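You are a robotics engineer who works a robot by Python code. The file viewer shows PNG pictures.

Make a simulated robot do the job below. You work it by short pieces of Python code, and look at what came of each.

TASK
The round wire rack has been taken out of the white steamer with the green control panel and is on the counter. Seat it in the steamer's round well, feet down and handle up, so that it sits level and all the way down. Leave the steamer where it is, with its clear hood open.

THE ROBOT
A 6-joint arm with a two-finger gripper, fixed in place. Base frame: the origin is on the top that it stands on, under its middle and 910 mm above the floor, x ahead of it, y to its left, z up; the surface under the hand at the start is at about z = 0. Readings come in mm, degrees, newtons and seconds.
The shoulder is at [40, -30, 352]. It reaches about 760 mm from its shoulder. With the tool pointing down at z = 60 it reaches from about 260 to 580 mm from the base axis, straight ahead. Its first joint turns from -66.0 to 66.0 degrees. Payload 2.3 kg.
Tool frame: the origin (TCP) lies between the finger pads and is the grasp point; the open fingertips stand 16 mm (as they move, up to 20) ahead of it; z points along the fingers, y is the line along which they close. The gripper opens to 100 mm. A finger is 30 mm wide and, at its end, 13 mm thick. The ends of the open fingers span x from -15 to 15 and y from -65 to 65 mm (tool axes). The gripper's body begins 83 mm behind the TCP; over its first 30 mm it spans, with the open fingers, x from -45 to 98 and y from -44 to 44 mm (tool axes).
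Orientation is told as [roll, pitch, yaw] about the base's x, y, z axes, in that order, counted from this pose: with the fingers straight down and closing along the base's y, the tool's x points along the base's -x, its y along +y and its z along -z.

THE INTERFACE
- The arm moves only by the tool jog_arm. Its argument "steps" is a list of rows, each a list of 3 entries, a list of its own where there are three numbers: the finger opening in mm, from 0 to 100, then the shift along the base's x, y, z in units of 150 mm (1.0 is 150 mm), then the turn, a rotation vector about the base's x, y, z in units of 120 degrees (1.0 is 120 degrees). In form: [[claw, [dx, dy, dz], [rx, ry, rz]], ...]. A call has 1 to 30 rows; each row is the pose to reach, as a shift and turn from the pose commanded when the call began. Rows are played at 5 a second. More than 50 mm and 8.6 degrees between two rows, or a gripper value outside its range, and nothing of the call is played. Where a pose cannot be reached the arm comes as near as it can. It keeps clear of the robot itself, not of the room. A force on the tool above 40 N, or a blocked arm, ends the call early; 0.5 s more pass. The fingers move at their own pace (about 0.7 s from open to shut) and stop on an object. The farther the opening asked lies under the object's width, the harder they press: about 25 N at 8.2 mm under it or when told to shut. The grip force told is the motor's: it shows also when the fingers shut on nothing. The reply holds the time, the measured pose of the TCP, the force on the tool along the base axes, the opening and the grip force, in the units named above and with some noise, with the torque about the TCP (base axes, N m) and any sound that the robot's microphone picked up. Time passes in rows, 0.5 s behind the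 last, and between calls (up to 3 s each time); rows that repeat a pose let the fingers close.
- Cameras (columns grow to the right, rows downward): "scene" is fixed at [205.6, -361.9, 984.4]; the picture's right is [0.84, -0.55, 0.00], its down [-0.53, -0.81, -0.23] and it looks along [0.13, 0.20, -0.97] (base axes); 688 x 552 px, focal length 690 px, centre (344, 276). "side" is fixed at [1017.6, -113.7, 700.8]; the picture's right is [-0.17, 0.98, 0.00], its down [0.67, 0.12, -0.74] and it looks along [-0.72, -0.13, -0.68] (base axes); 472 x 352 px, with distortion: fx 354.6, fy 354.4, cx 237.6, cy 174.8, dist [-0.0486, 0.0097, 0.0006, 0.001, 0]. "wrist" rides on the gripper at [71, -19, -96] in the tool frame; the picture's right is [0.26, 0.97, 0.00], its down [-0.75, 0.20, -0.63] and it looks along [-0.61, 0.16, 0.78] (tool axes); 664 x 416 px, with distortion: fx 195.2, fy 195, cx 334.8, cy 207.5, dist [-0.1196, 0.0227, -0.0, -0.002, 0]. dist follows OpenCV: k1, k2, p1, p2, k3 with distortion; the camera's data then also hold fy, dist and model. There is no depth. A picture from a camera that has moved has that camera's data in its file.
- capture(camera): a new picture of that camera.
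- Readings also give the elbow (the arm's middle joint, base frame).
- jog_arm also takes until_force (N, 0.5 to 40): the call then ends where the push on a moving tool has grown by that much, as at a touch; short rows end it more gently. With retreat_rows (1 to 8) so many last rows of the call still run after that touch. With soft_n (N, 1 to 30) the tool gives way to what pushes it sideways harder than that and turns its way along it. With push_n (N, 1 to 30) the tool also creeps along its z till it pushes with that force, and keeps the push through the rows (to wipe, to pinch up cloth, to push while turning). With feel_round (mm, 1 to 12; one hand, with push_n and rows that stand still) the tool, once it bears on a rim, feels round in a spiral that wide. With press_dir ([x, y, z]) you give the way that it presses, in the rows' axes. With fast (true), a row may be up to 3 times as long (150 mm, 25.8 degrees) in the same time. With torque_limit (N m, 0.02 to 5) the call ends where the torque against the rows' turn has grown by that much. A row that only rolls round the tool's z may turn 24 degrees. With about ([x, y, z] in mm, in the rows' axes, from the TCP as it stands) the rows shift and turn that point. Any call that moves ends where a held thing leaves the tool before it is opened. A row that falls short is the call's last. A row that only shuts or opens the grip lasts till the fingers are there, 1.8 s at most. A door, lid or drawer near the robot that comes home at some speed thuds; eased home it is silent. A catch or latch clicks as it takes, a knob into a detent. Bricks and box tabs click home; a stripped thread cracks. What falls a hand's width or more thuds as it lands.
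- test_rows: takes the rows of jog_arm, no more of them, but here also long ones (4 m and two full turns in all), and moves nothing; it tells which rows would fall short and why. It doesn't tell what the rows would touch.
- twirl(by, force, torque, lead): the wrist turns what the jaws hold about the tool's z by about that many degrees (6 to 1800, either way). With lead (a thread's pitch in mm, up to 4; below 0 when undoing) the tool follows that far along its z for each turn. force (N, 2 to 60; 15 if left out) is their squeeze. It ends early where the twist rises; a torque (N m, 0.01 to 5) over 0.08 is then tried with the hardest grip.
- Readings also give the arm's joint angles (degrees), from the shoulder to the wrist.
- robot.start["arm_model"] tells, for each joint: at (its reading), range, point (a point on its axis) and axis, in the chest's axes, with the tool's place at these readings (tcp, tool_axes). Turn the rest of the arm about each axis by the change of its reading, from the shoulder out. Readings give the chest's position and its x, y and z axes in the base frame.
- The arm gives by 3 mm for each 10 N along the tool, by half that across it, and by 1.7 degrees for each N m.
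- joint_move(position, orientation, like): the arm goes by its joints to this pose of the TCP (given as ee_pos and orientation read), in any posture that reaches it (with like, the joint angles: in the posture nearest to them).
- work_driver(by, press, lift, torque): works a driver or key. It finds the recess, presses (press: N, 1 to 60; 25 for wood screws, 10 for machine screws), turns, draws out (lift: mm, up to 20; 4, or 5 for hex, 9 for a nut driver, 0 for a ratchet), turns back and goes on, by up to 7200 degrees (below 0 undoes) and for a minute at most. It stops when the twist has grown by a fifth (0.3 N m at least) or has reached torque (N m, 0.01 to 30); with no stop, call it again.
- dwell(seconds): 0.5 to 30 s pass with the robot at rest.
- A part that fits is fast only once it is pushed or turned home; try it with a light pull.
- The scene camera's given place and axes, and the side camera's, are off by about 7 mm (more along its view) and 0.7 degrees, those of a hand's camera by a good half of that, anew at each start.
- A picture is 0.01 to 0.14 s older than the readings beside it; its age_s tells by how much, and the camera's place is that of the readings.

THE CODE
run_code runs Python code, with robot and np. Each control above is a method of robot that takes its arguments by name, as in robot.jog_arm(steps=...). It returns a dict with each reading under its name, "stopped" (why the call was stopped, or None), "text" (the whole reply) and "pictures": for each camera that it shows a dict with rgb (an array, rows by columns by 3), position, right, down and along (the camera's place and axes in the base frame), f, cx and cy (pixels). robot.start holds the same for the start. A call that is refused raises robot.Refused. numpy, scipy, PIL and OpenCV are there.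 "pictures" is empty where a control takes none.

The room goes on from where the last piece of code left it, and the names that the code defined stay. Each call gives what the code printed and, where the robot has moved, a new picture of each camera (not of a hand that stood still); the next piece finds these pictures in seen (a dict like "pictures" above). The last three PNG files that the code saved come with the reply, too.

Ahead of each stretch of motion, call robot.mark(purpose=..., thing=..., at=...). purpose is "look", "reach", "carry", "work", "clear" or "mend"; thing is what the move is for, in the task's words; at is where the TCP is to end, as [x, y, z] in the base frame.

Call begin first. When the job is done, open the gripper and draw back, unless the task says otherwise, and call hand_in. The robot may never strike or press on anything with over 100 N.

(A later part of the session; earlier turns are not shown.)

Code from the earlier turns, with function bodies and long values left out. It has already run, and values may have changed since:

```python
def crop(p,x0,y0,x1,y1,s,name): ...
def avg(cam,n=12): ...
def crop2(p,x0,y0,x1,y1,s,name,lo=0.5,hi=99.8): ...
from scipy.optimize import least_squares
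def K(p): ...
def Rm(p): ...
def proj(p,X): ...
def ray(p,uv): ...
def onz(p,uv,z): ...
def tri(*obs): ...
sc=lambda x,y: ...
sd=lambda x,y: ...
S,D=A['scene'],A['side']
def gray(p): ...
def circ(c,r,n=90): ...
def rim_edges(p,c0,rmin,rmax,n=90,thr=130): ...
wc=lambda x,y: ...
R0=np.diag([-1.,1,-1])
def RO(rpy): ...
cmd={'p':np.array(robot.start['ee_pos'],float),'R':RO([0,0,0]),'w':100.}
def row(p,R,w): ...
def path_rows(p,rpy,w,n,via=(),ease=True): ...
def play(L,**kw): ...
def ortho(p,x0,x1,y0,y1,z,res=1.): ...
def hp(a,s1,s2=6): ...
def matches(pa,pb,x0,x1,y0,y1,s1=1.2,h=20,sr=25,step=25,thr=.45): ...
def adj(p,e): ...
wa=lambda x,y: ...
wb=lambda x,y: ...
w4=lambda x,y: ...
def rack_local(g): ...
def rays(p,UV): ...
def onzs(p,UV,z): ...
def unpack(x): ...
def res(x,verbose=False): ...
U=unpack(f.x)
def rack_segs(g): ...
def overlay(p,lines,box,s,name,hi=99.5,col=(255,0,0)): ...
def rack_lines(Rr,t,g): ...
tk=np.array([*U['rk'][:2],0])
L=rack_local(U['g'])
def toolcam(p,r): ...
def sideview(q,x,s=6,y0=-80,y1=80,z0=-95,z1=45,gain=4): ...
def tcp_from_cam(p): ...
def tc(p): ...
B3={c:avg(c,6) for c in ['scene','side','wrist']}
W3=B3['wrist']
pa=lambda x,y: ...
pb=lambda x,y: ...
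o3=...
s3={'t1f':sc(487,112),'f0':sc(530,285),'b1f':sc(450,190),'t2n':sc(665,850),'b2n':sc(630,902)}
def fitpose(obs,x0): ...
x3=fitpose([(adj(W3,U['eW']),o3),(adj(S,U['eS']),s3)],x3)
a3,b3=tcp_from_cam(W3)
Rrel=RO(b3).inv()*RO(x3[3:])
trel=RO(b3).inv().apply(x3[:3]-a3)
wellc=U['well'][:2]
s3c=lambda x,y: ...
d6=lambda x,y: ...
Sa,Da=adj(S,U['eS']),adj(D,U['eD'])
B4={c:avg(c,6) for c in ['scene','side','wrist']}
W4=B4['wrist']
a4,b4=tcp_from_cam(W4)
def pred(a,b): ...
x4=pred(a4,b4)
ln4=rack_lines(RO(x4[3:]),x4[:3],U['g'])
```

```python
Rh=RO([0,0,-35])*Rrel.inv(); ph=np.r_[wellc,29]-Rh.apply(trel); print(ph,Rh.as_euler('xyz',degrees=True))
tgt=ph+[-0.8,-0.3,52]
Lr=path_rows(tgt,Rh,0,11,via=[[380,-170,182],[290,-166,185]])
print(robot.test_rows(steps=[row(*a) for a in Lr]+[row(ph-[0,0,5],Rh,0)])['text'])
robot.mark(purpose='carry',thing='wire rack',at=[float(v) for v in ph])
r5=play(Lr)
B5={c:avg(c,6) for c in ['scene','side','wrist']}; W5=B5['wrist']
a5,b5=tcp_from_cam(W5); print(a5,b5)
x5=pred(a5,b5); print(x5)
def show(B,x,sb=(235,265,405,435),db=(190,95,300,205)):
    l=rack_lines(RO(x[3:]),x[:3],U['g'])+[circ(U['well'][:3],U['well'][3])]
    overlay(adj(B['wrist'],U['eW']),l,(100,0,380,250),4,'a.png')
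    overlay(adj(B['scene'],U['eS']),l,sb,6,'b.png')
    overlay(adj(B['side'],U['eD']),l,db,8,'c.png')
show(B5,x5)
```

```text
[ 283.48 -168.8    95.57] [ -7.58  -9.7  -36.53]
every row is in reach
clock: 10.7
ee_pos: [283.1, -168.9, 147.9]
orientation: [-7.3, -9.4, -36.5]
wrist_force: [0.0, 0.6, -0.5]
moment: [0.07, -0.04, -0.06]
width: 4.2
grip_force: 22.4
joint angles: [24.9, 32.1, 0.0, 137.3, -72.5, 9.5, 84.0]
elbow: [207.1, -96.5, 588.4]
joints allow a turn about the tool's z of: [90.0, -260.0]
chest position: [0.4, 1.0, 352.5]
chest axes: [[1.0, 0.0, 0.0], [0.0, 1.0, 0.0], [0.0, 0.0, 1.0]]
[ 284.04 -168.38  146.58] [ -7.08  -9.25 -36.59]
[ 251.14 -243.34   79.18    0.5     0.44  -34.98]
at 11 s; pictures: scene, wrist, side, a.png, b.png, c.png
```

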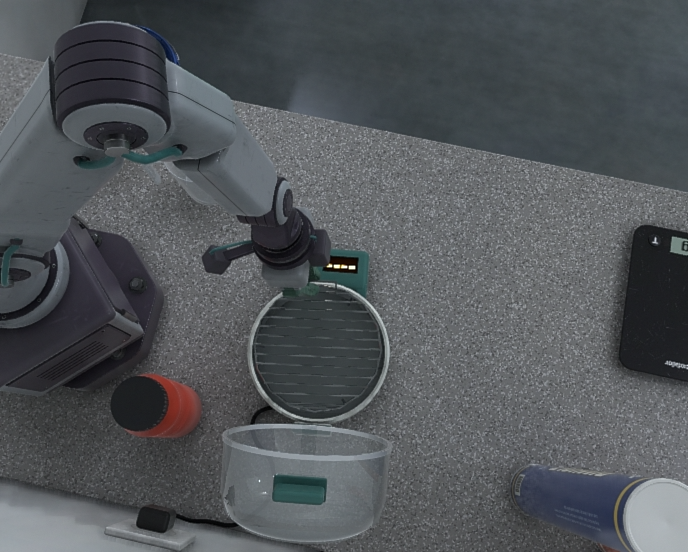

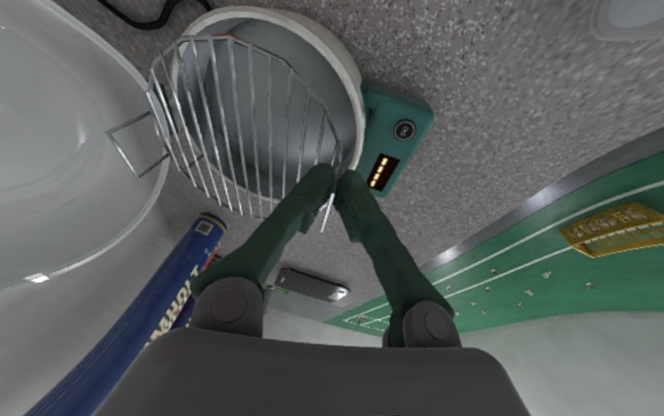

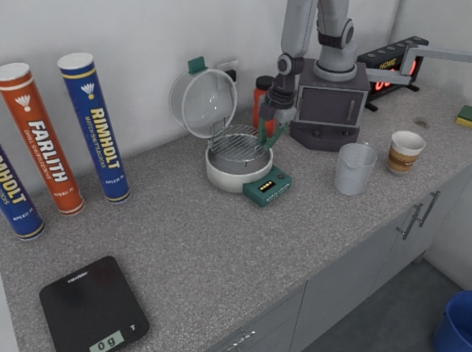

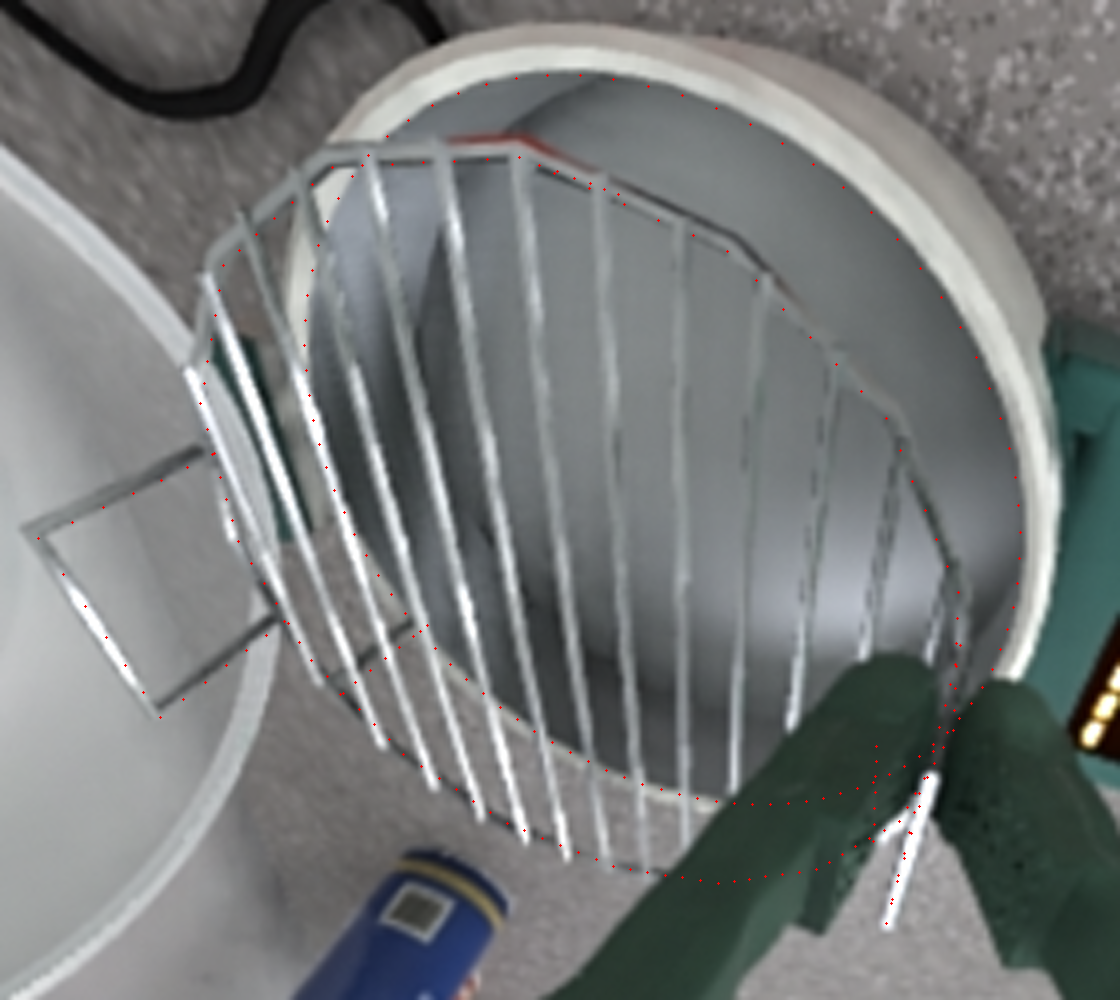

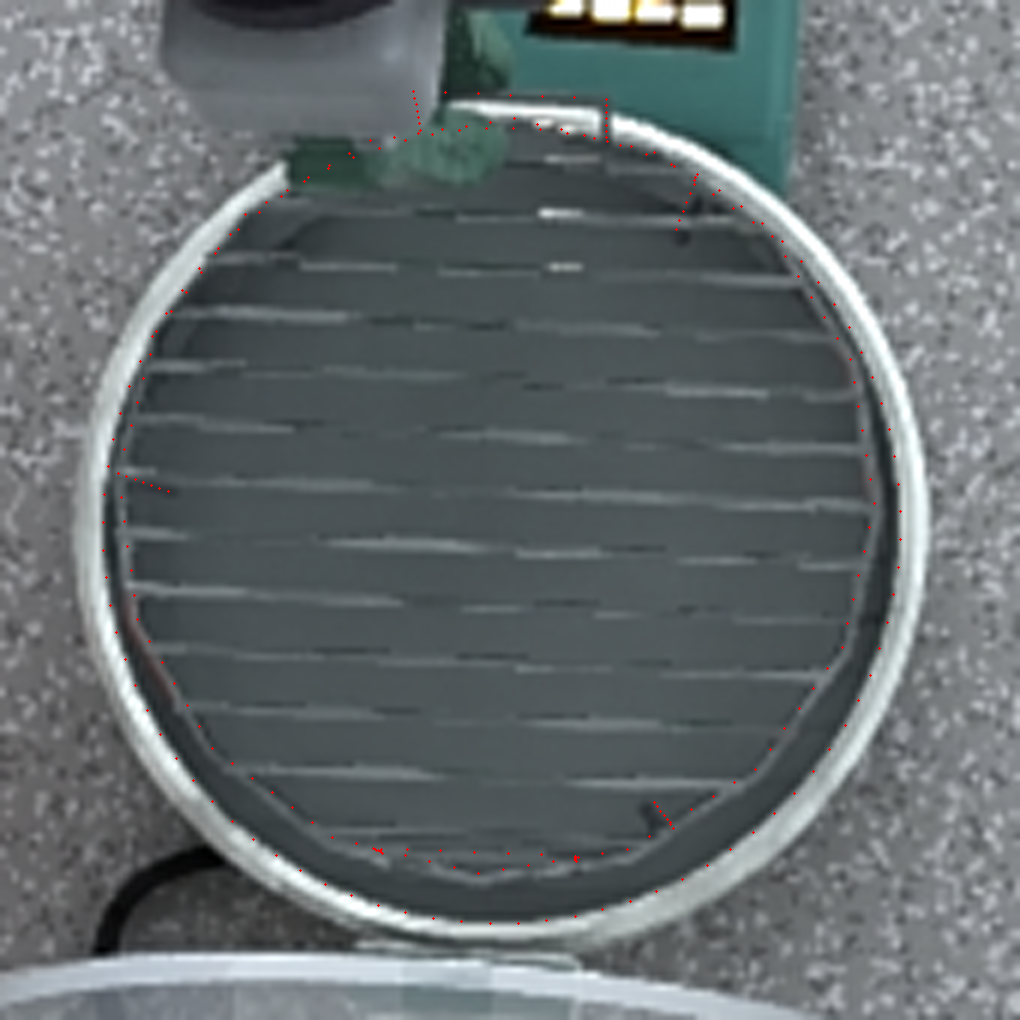

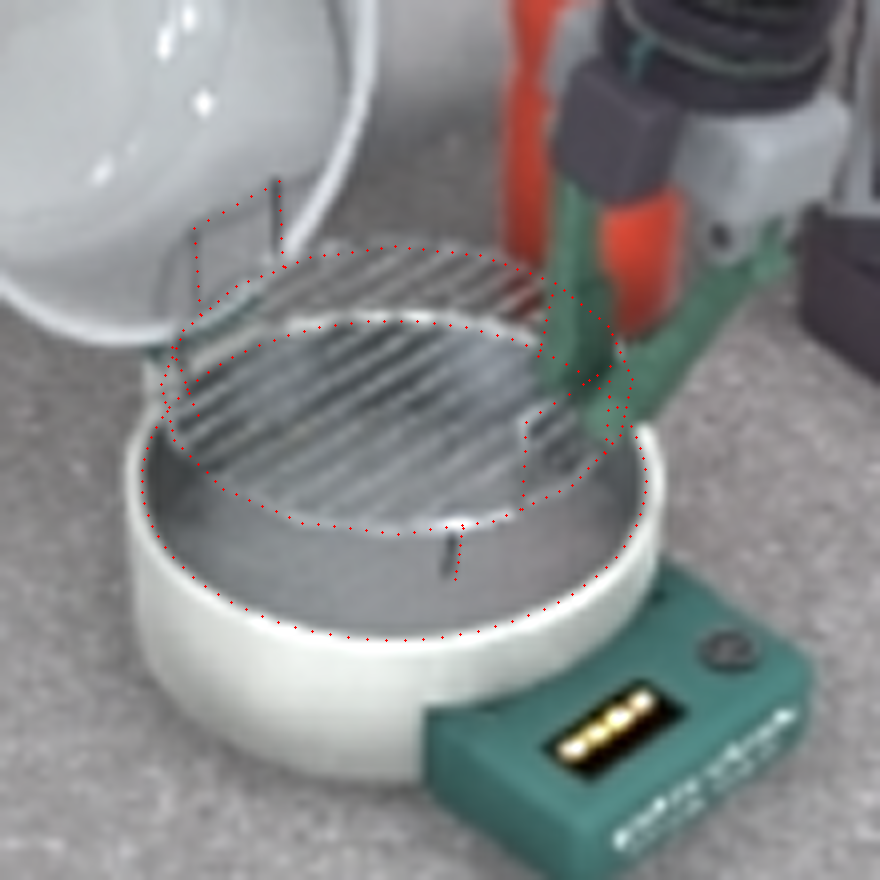

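```python
p0=cmd['p'].copy()
Lr=[(p0-[0,0,d],cmd['R'],0.) for d in [3,8,13,18,23,28,33,38,42,45,47.5,49.5,51,52.2,53.2,54.2,55.2]]
r6=play(Lr,until_force=2.5)
B6={c:avg(c,6) for c in ['scene','side','wrist']}; W6=B6['wrist']
a6,b6=tcp_from_cam(W6); print(a6,b6)
x6=pred(a6,b6); print(x6)
show(B6,x6)
```

```text
clock: 14.6
ee_pos: [284.3, -170.2, 94.4]
orientation: [-7.3, -9.4, -36.7]
wrist_force: [0.1, -0.4, 0.1]
moment: [0.02, -0.03, -0.02]
width: 4.2
grip_force: 22.4
joint angles: [25.0, 44.2, 0.0, 135.9, -130.7, 12.0, 143.0]
elbow: [249.6, -116.2, 544.8]
joints allow a turn about the tool's z of: [30.0, -320.0]
chest position: [0.4, 1.0, 352.5]
chest axes: [[1.0, 0.0, 0.0], [0.0, 1.0, 0.0], [0.0, 0.0, 1.0]]
stopped in row 17: the force on the tool changed by as much as was asked; the commanded pose now lies on the row's line, as far along as the tool got
[ 284.26 -169.79   94.38] [ -7.15  -9.33 -36.62]
[ 251.33 -244.85   27.09    0.43    0.36  -35.02]
at 15 s; pictures: scene, wrist, side, a.png, b.png, c.png
```

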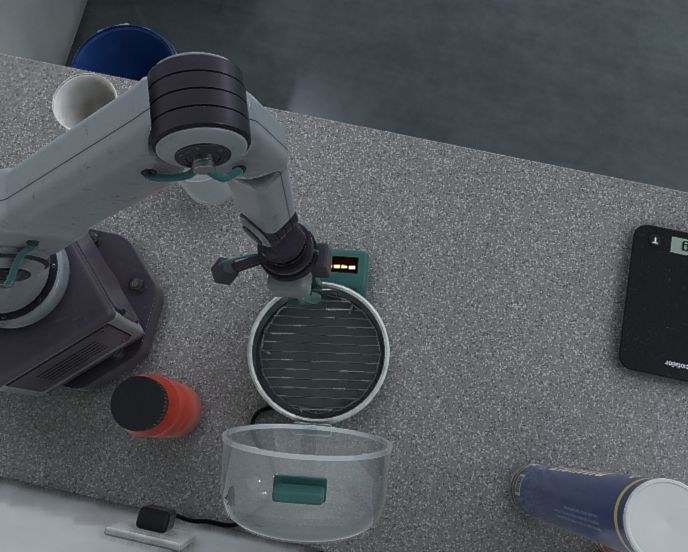

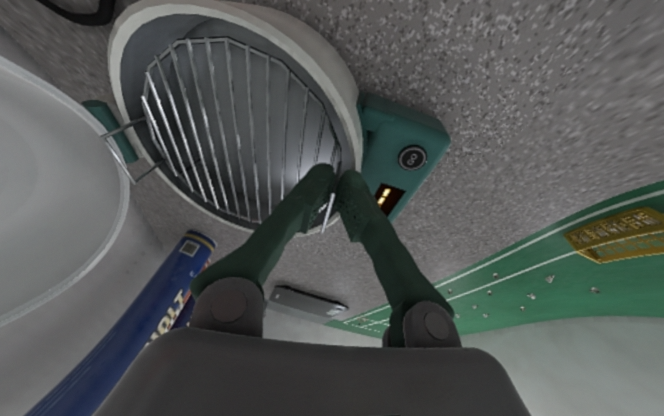

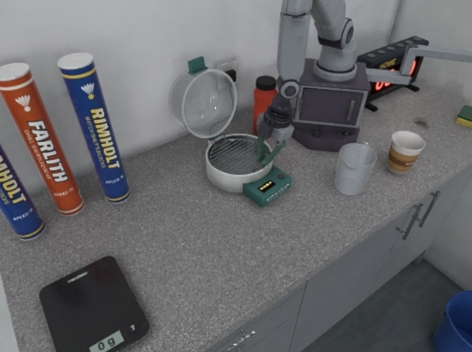

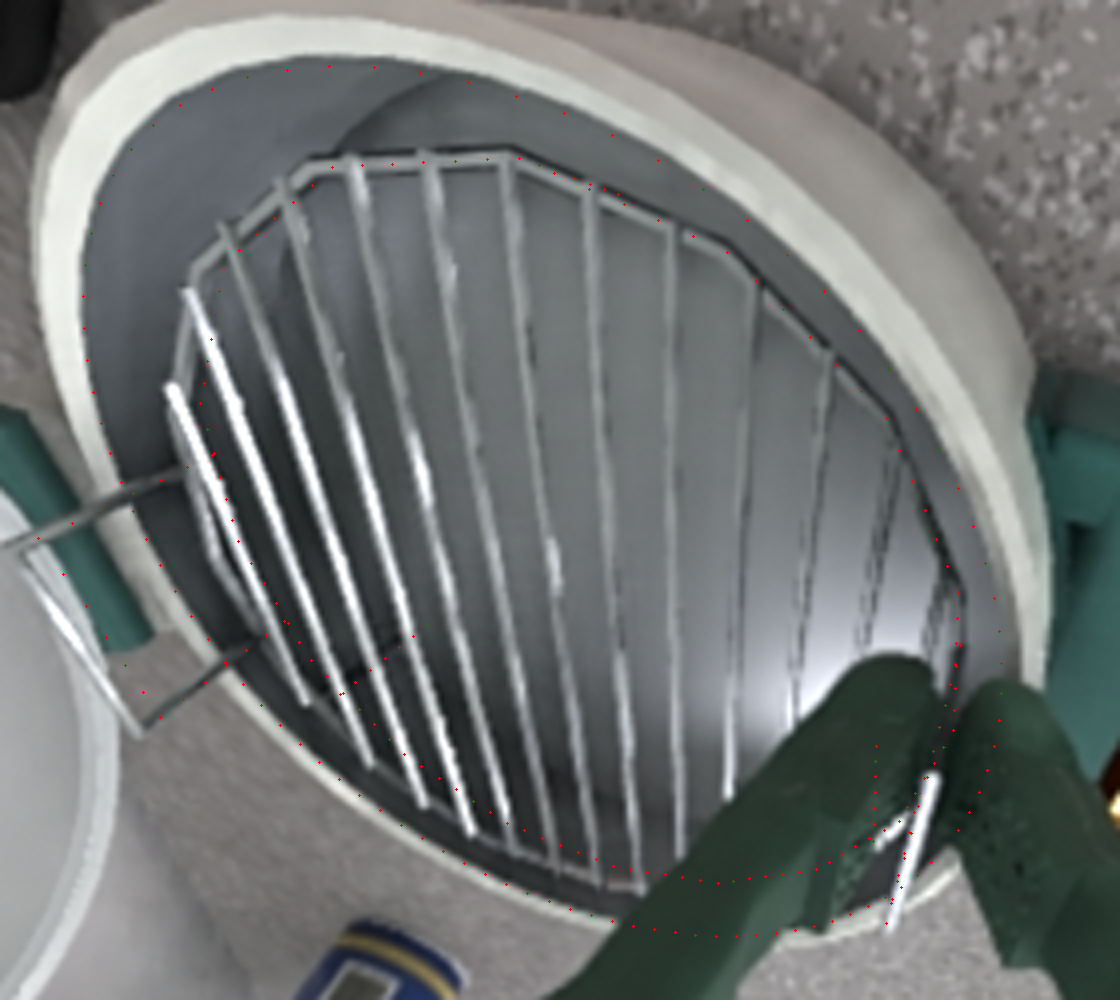

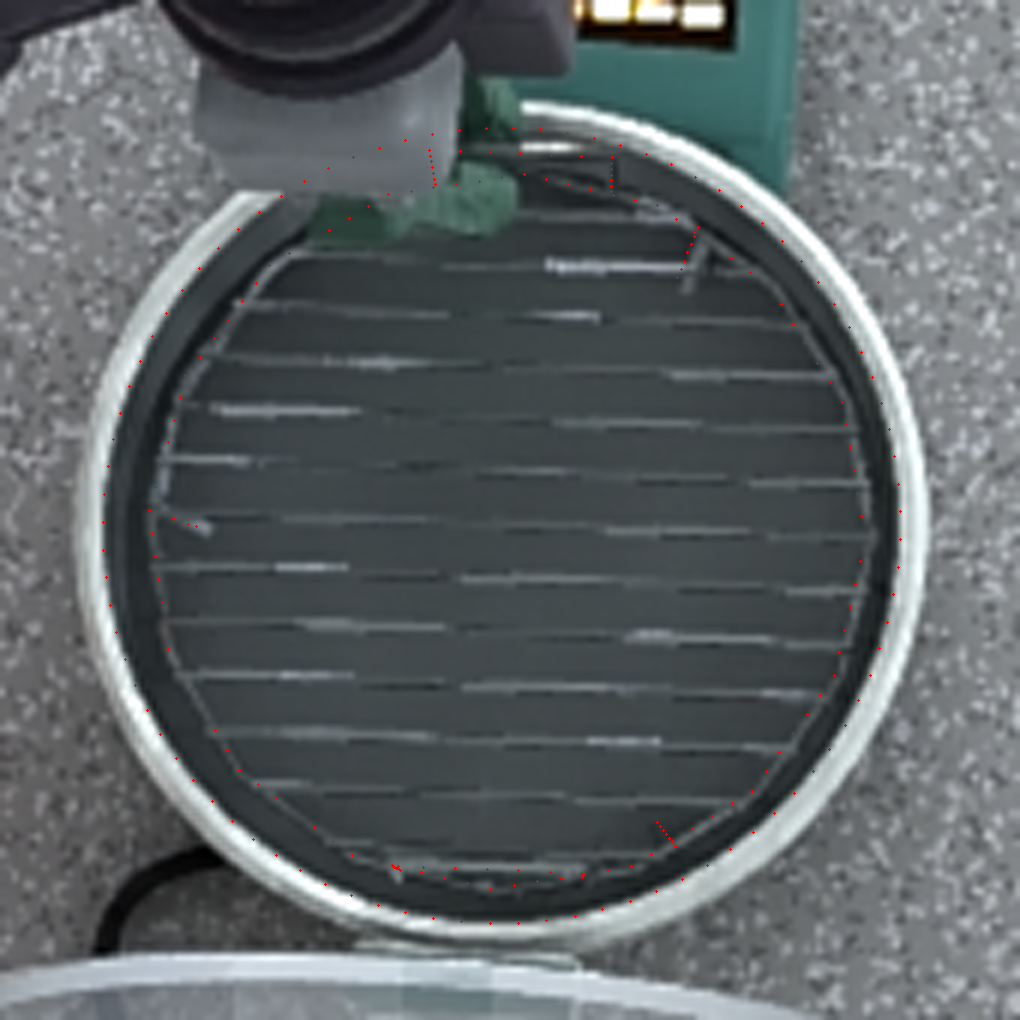

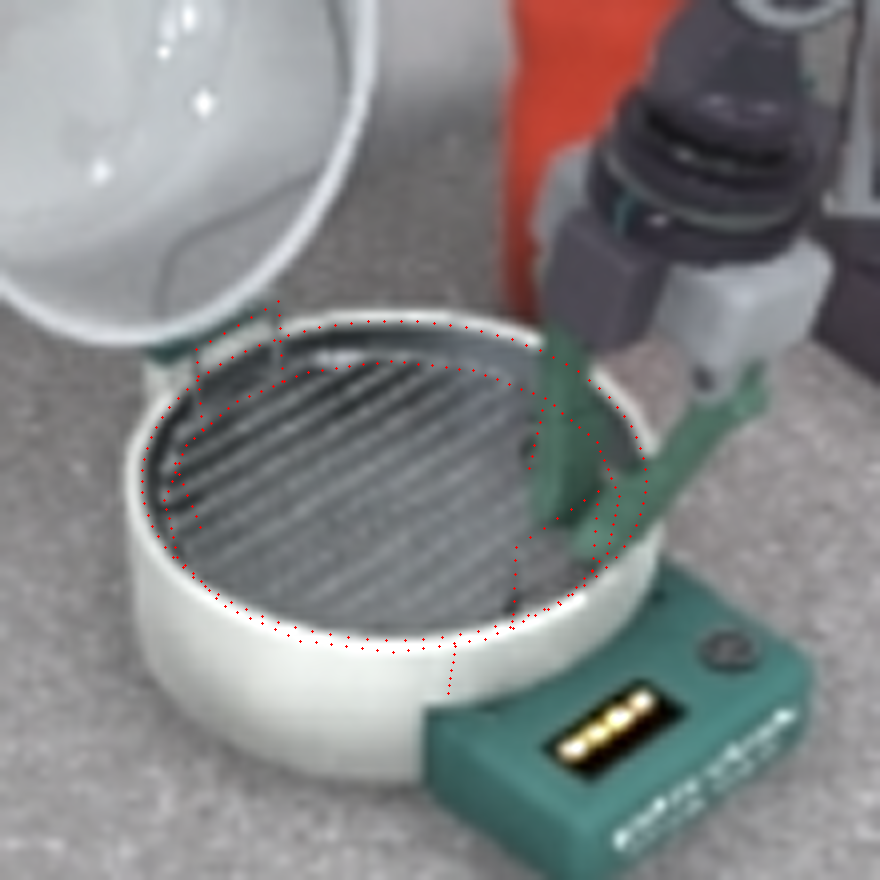

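```python
p0=cmd['p'].copy()
Lr=[(p0,cmd['R'],14.)]+[(p0+[0.03*d,0.04*d,d],cmd['R'],w) for d,w in [(3,15),(10,18),(21,22),(35,32),(52,50),(70,70),(86,88),(97,100),(102,100)]]
print(robot.test_rows(steps=[row(*a) for a in Lr])['text'])
robot.mark(purpose='clear',thing='wire rack',at=[float(v) for v in Lr[-1][0]])
r7=play(Lr)
B7={c:avg(c,6) for c in ['scene','side','wrist']}; W7=B7['wrist']
x7=np.r_[x6[:2],28.5,0,0,x6[5]]
l=rack_lines(RO(x7[3:]),x7[:3],U['g'])+[circ(U['well'][:3],U['well'][3])]
overlay(adj(W7,U['eW']),l,(170,0,390,200),5,'a.png')
overlay(adj(B7['scene'],U['eS']),l,(235,265,405,435),6,'b.png')
overlay(adj(B7['side'],U['eD']),l,(190,95,300,205),8,'c.png');
```

```text
every row is in reach
clock: 17.2
ee_pos: [286.4, -166.0, 196.6]
orientation: [-7.3, -9.7, -36.8]
wrist_force: [0.5, 0.1, -0.1]
moment: [0.02, 0.02, -0.01]
width: 99.9
grip_force: 0.0
joint angles: [23.9, 21.4, 0.0, 136.1, -33.5, 17.3, 45.2]
elbow: [166.1, -71.8, 618.1]
joints allow a turn about the tool's z of: [130.0, -220.0]
chest position: [0.4, 1.0, 352.5]
chest axes: [[1.0, 0.0, 0.0], [0.0, 1.0, 0.0], [0.0, 0.0, 1.0]]
at 17 s; pictures: scene, wrist, side, a.png, b.png, c.png
```

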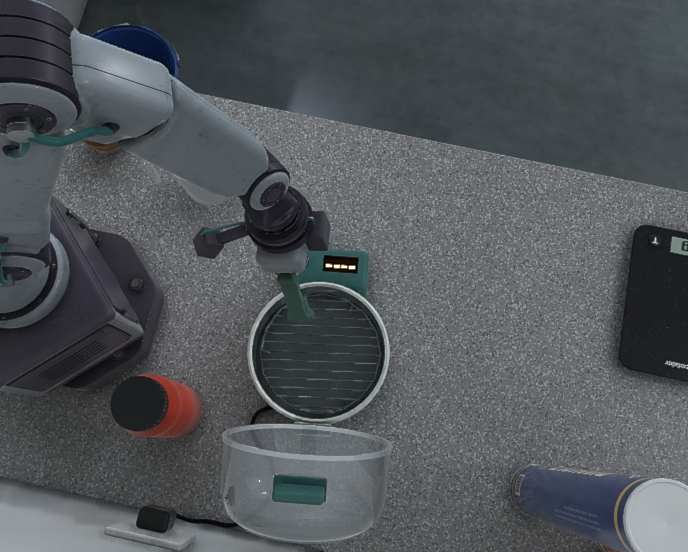

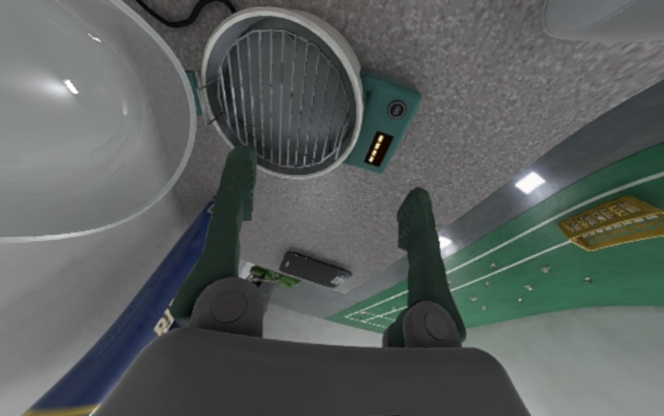

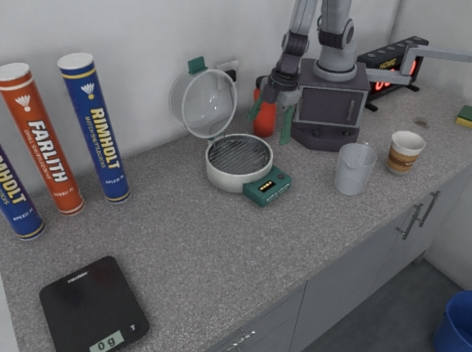

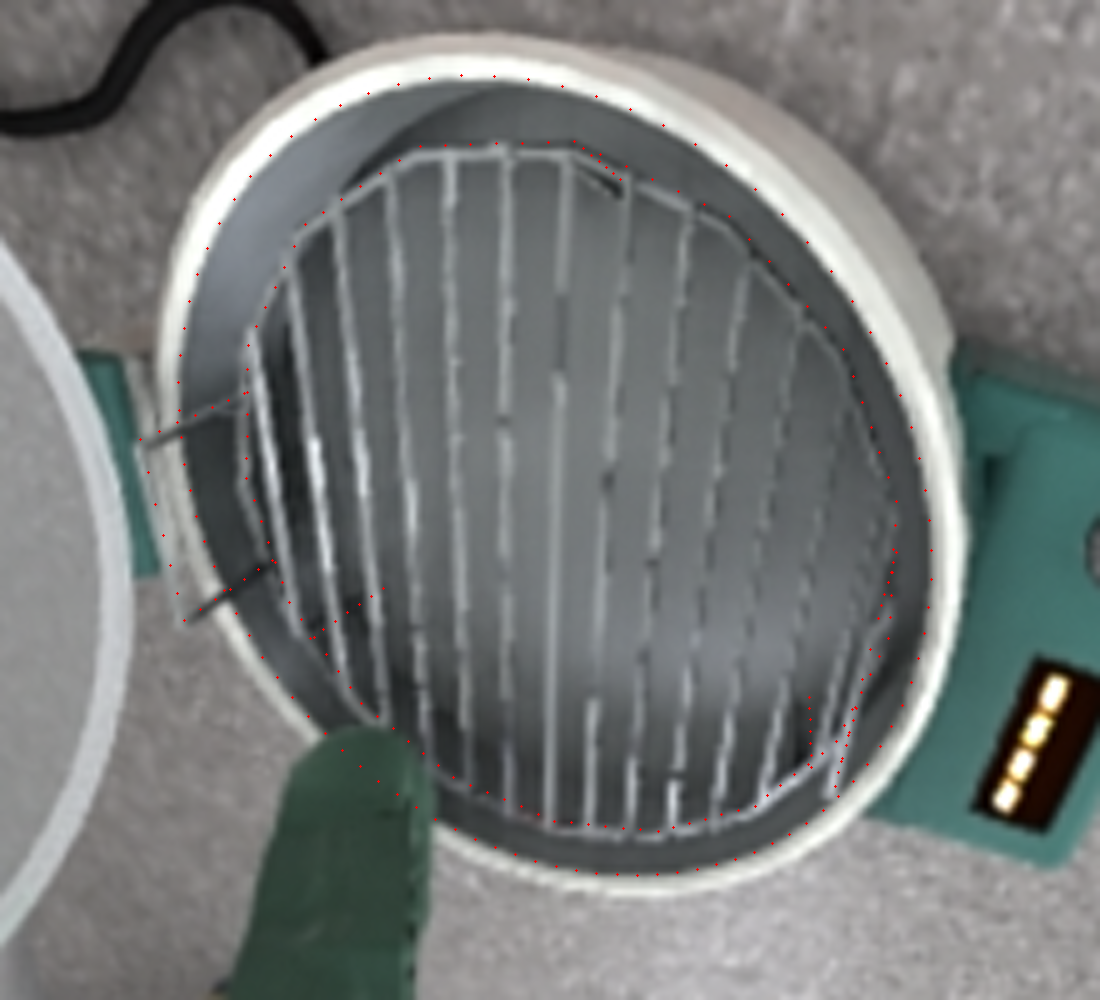

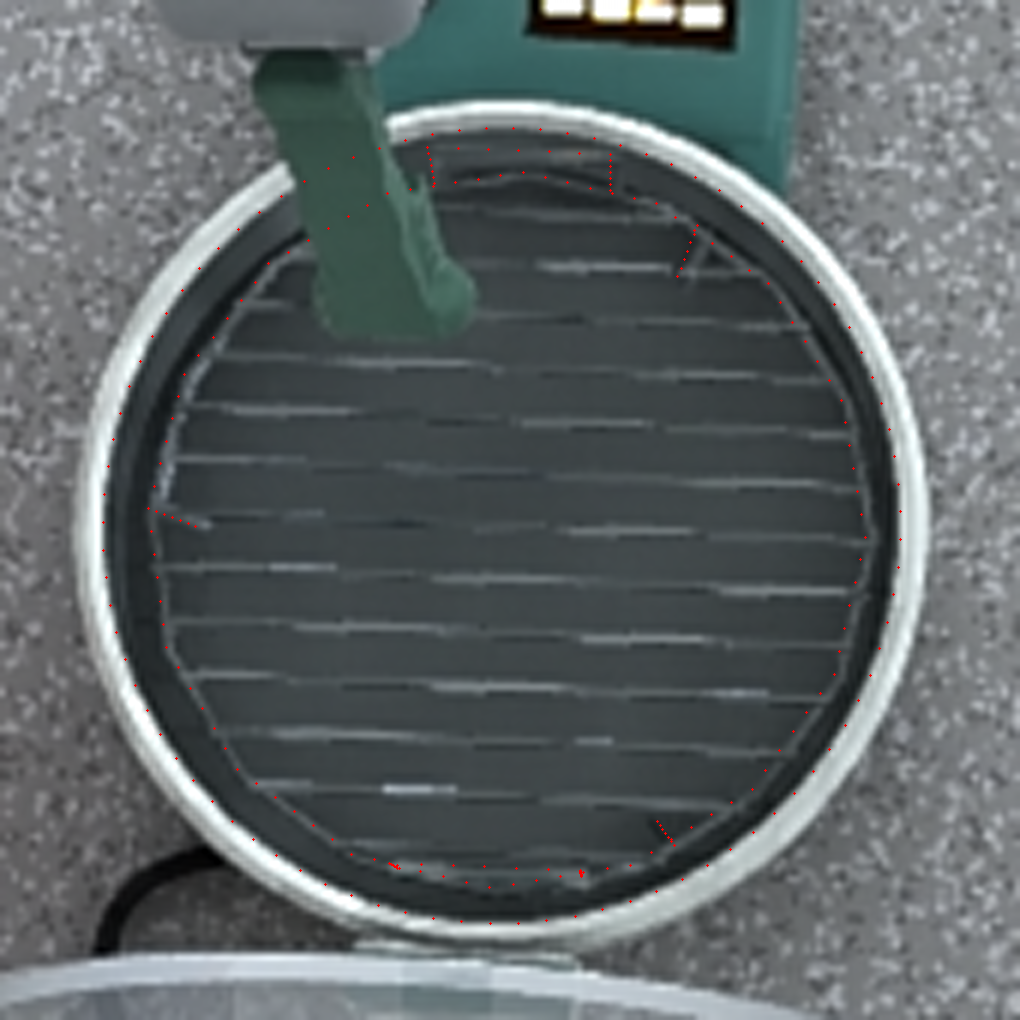

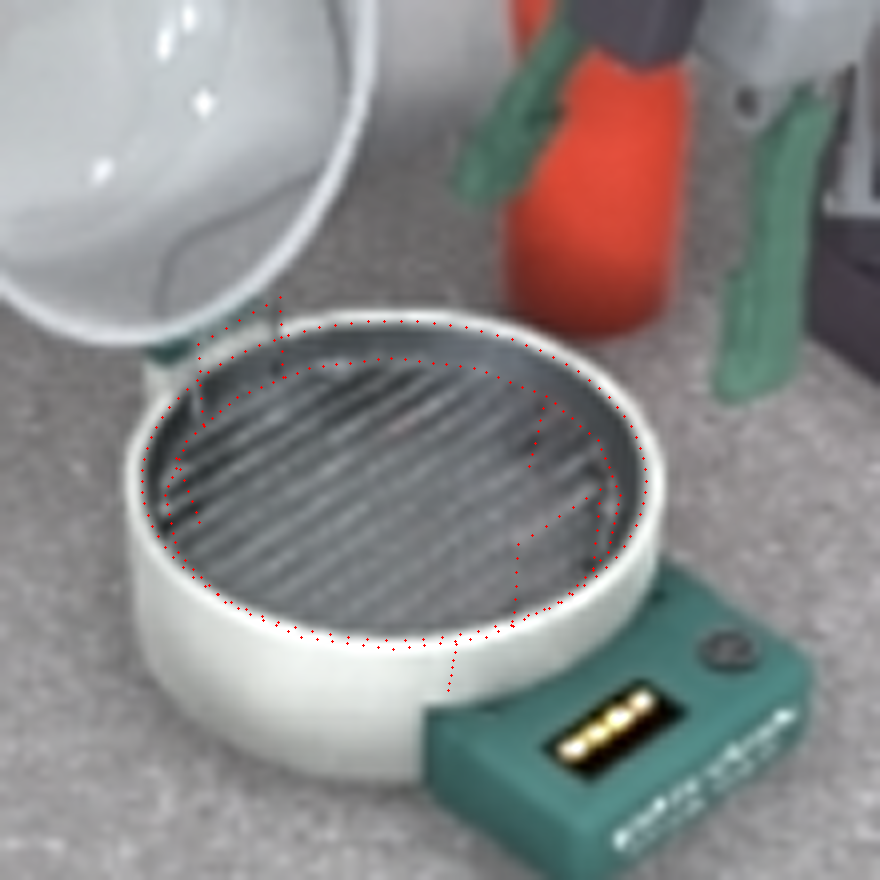

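Request:
hand_in()

```text
Handed in.
```

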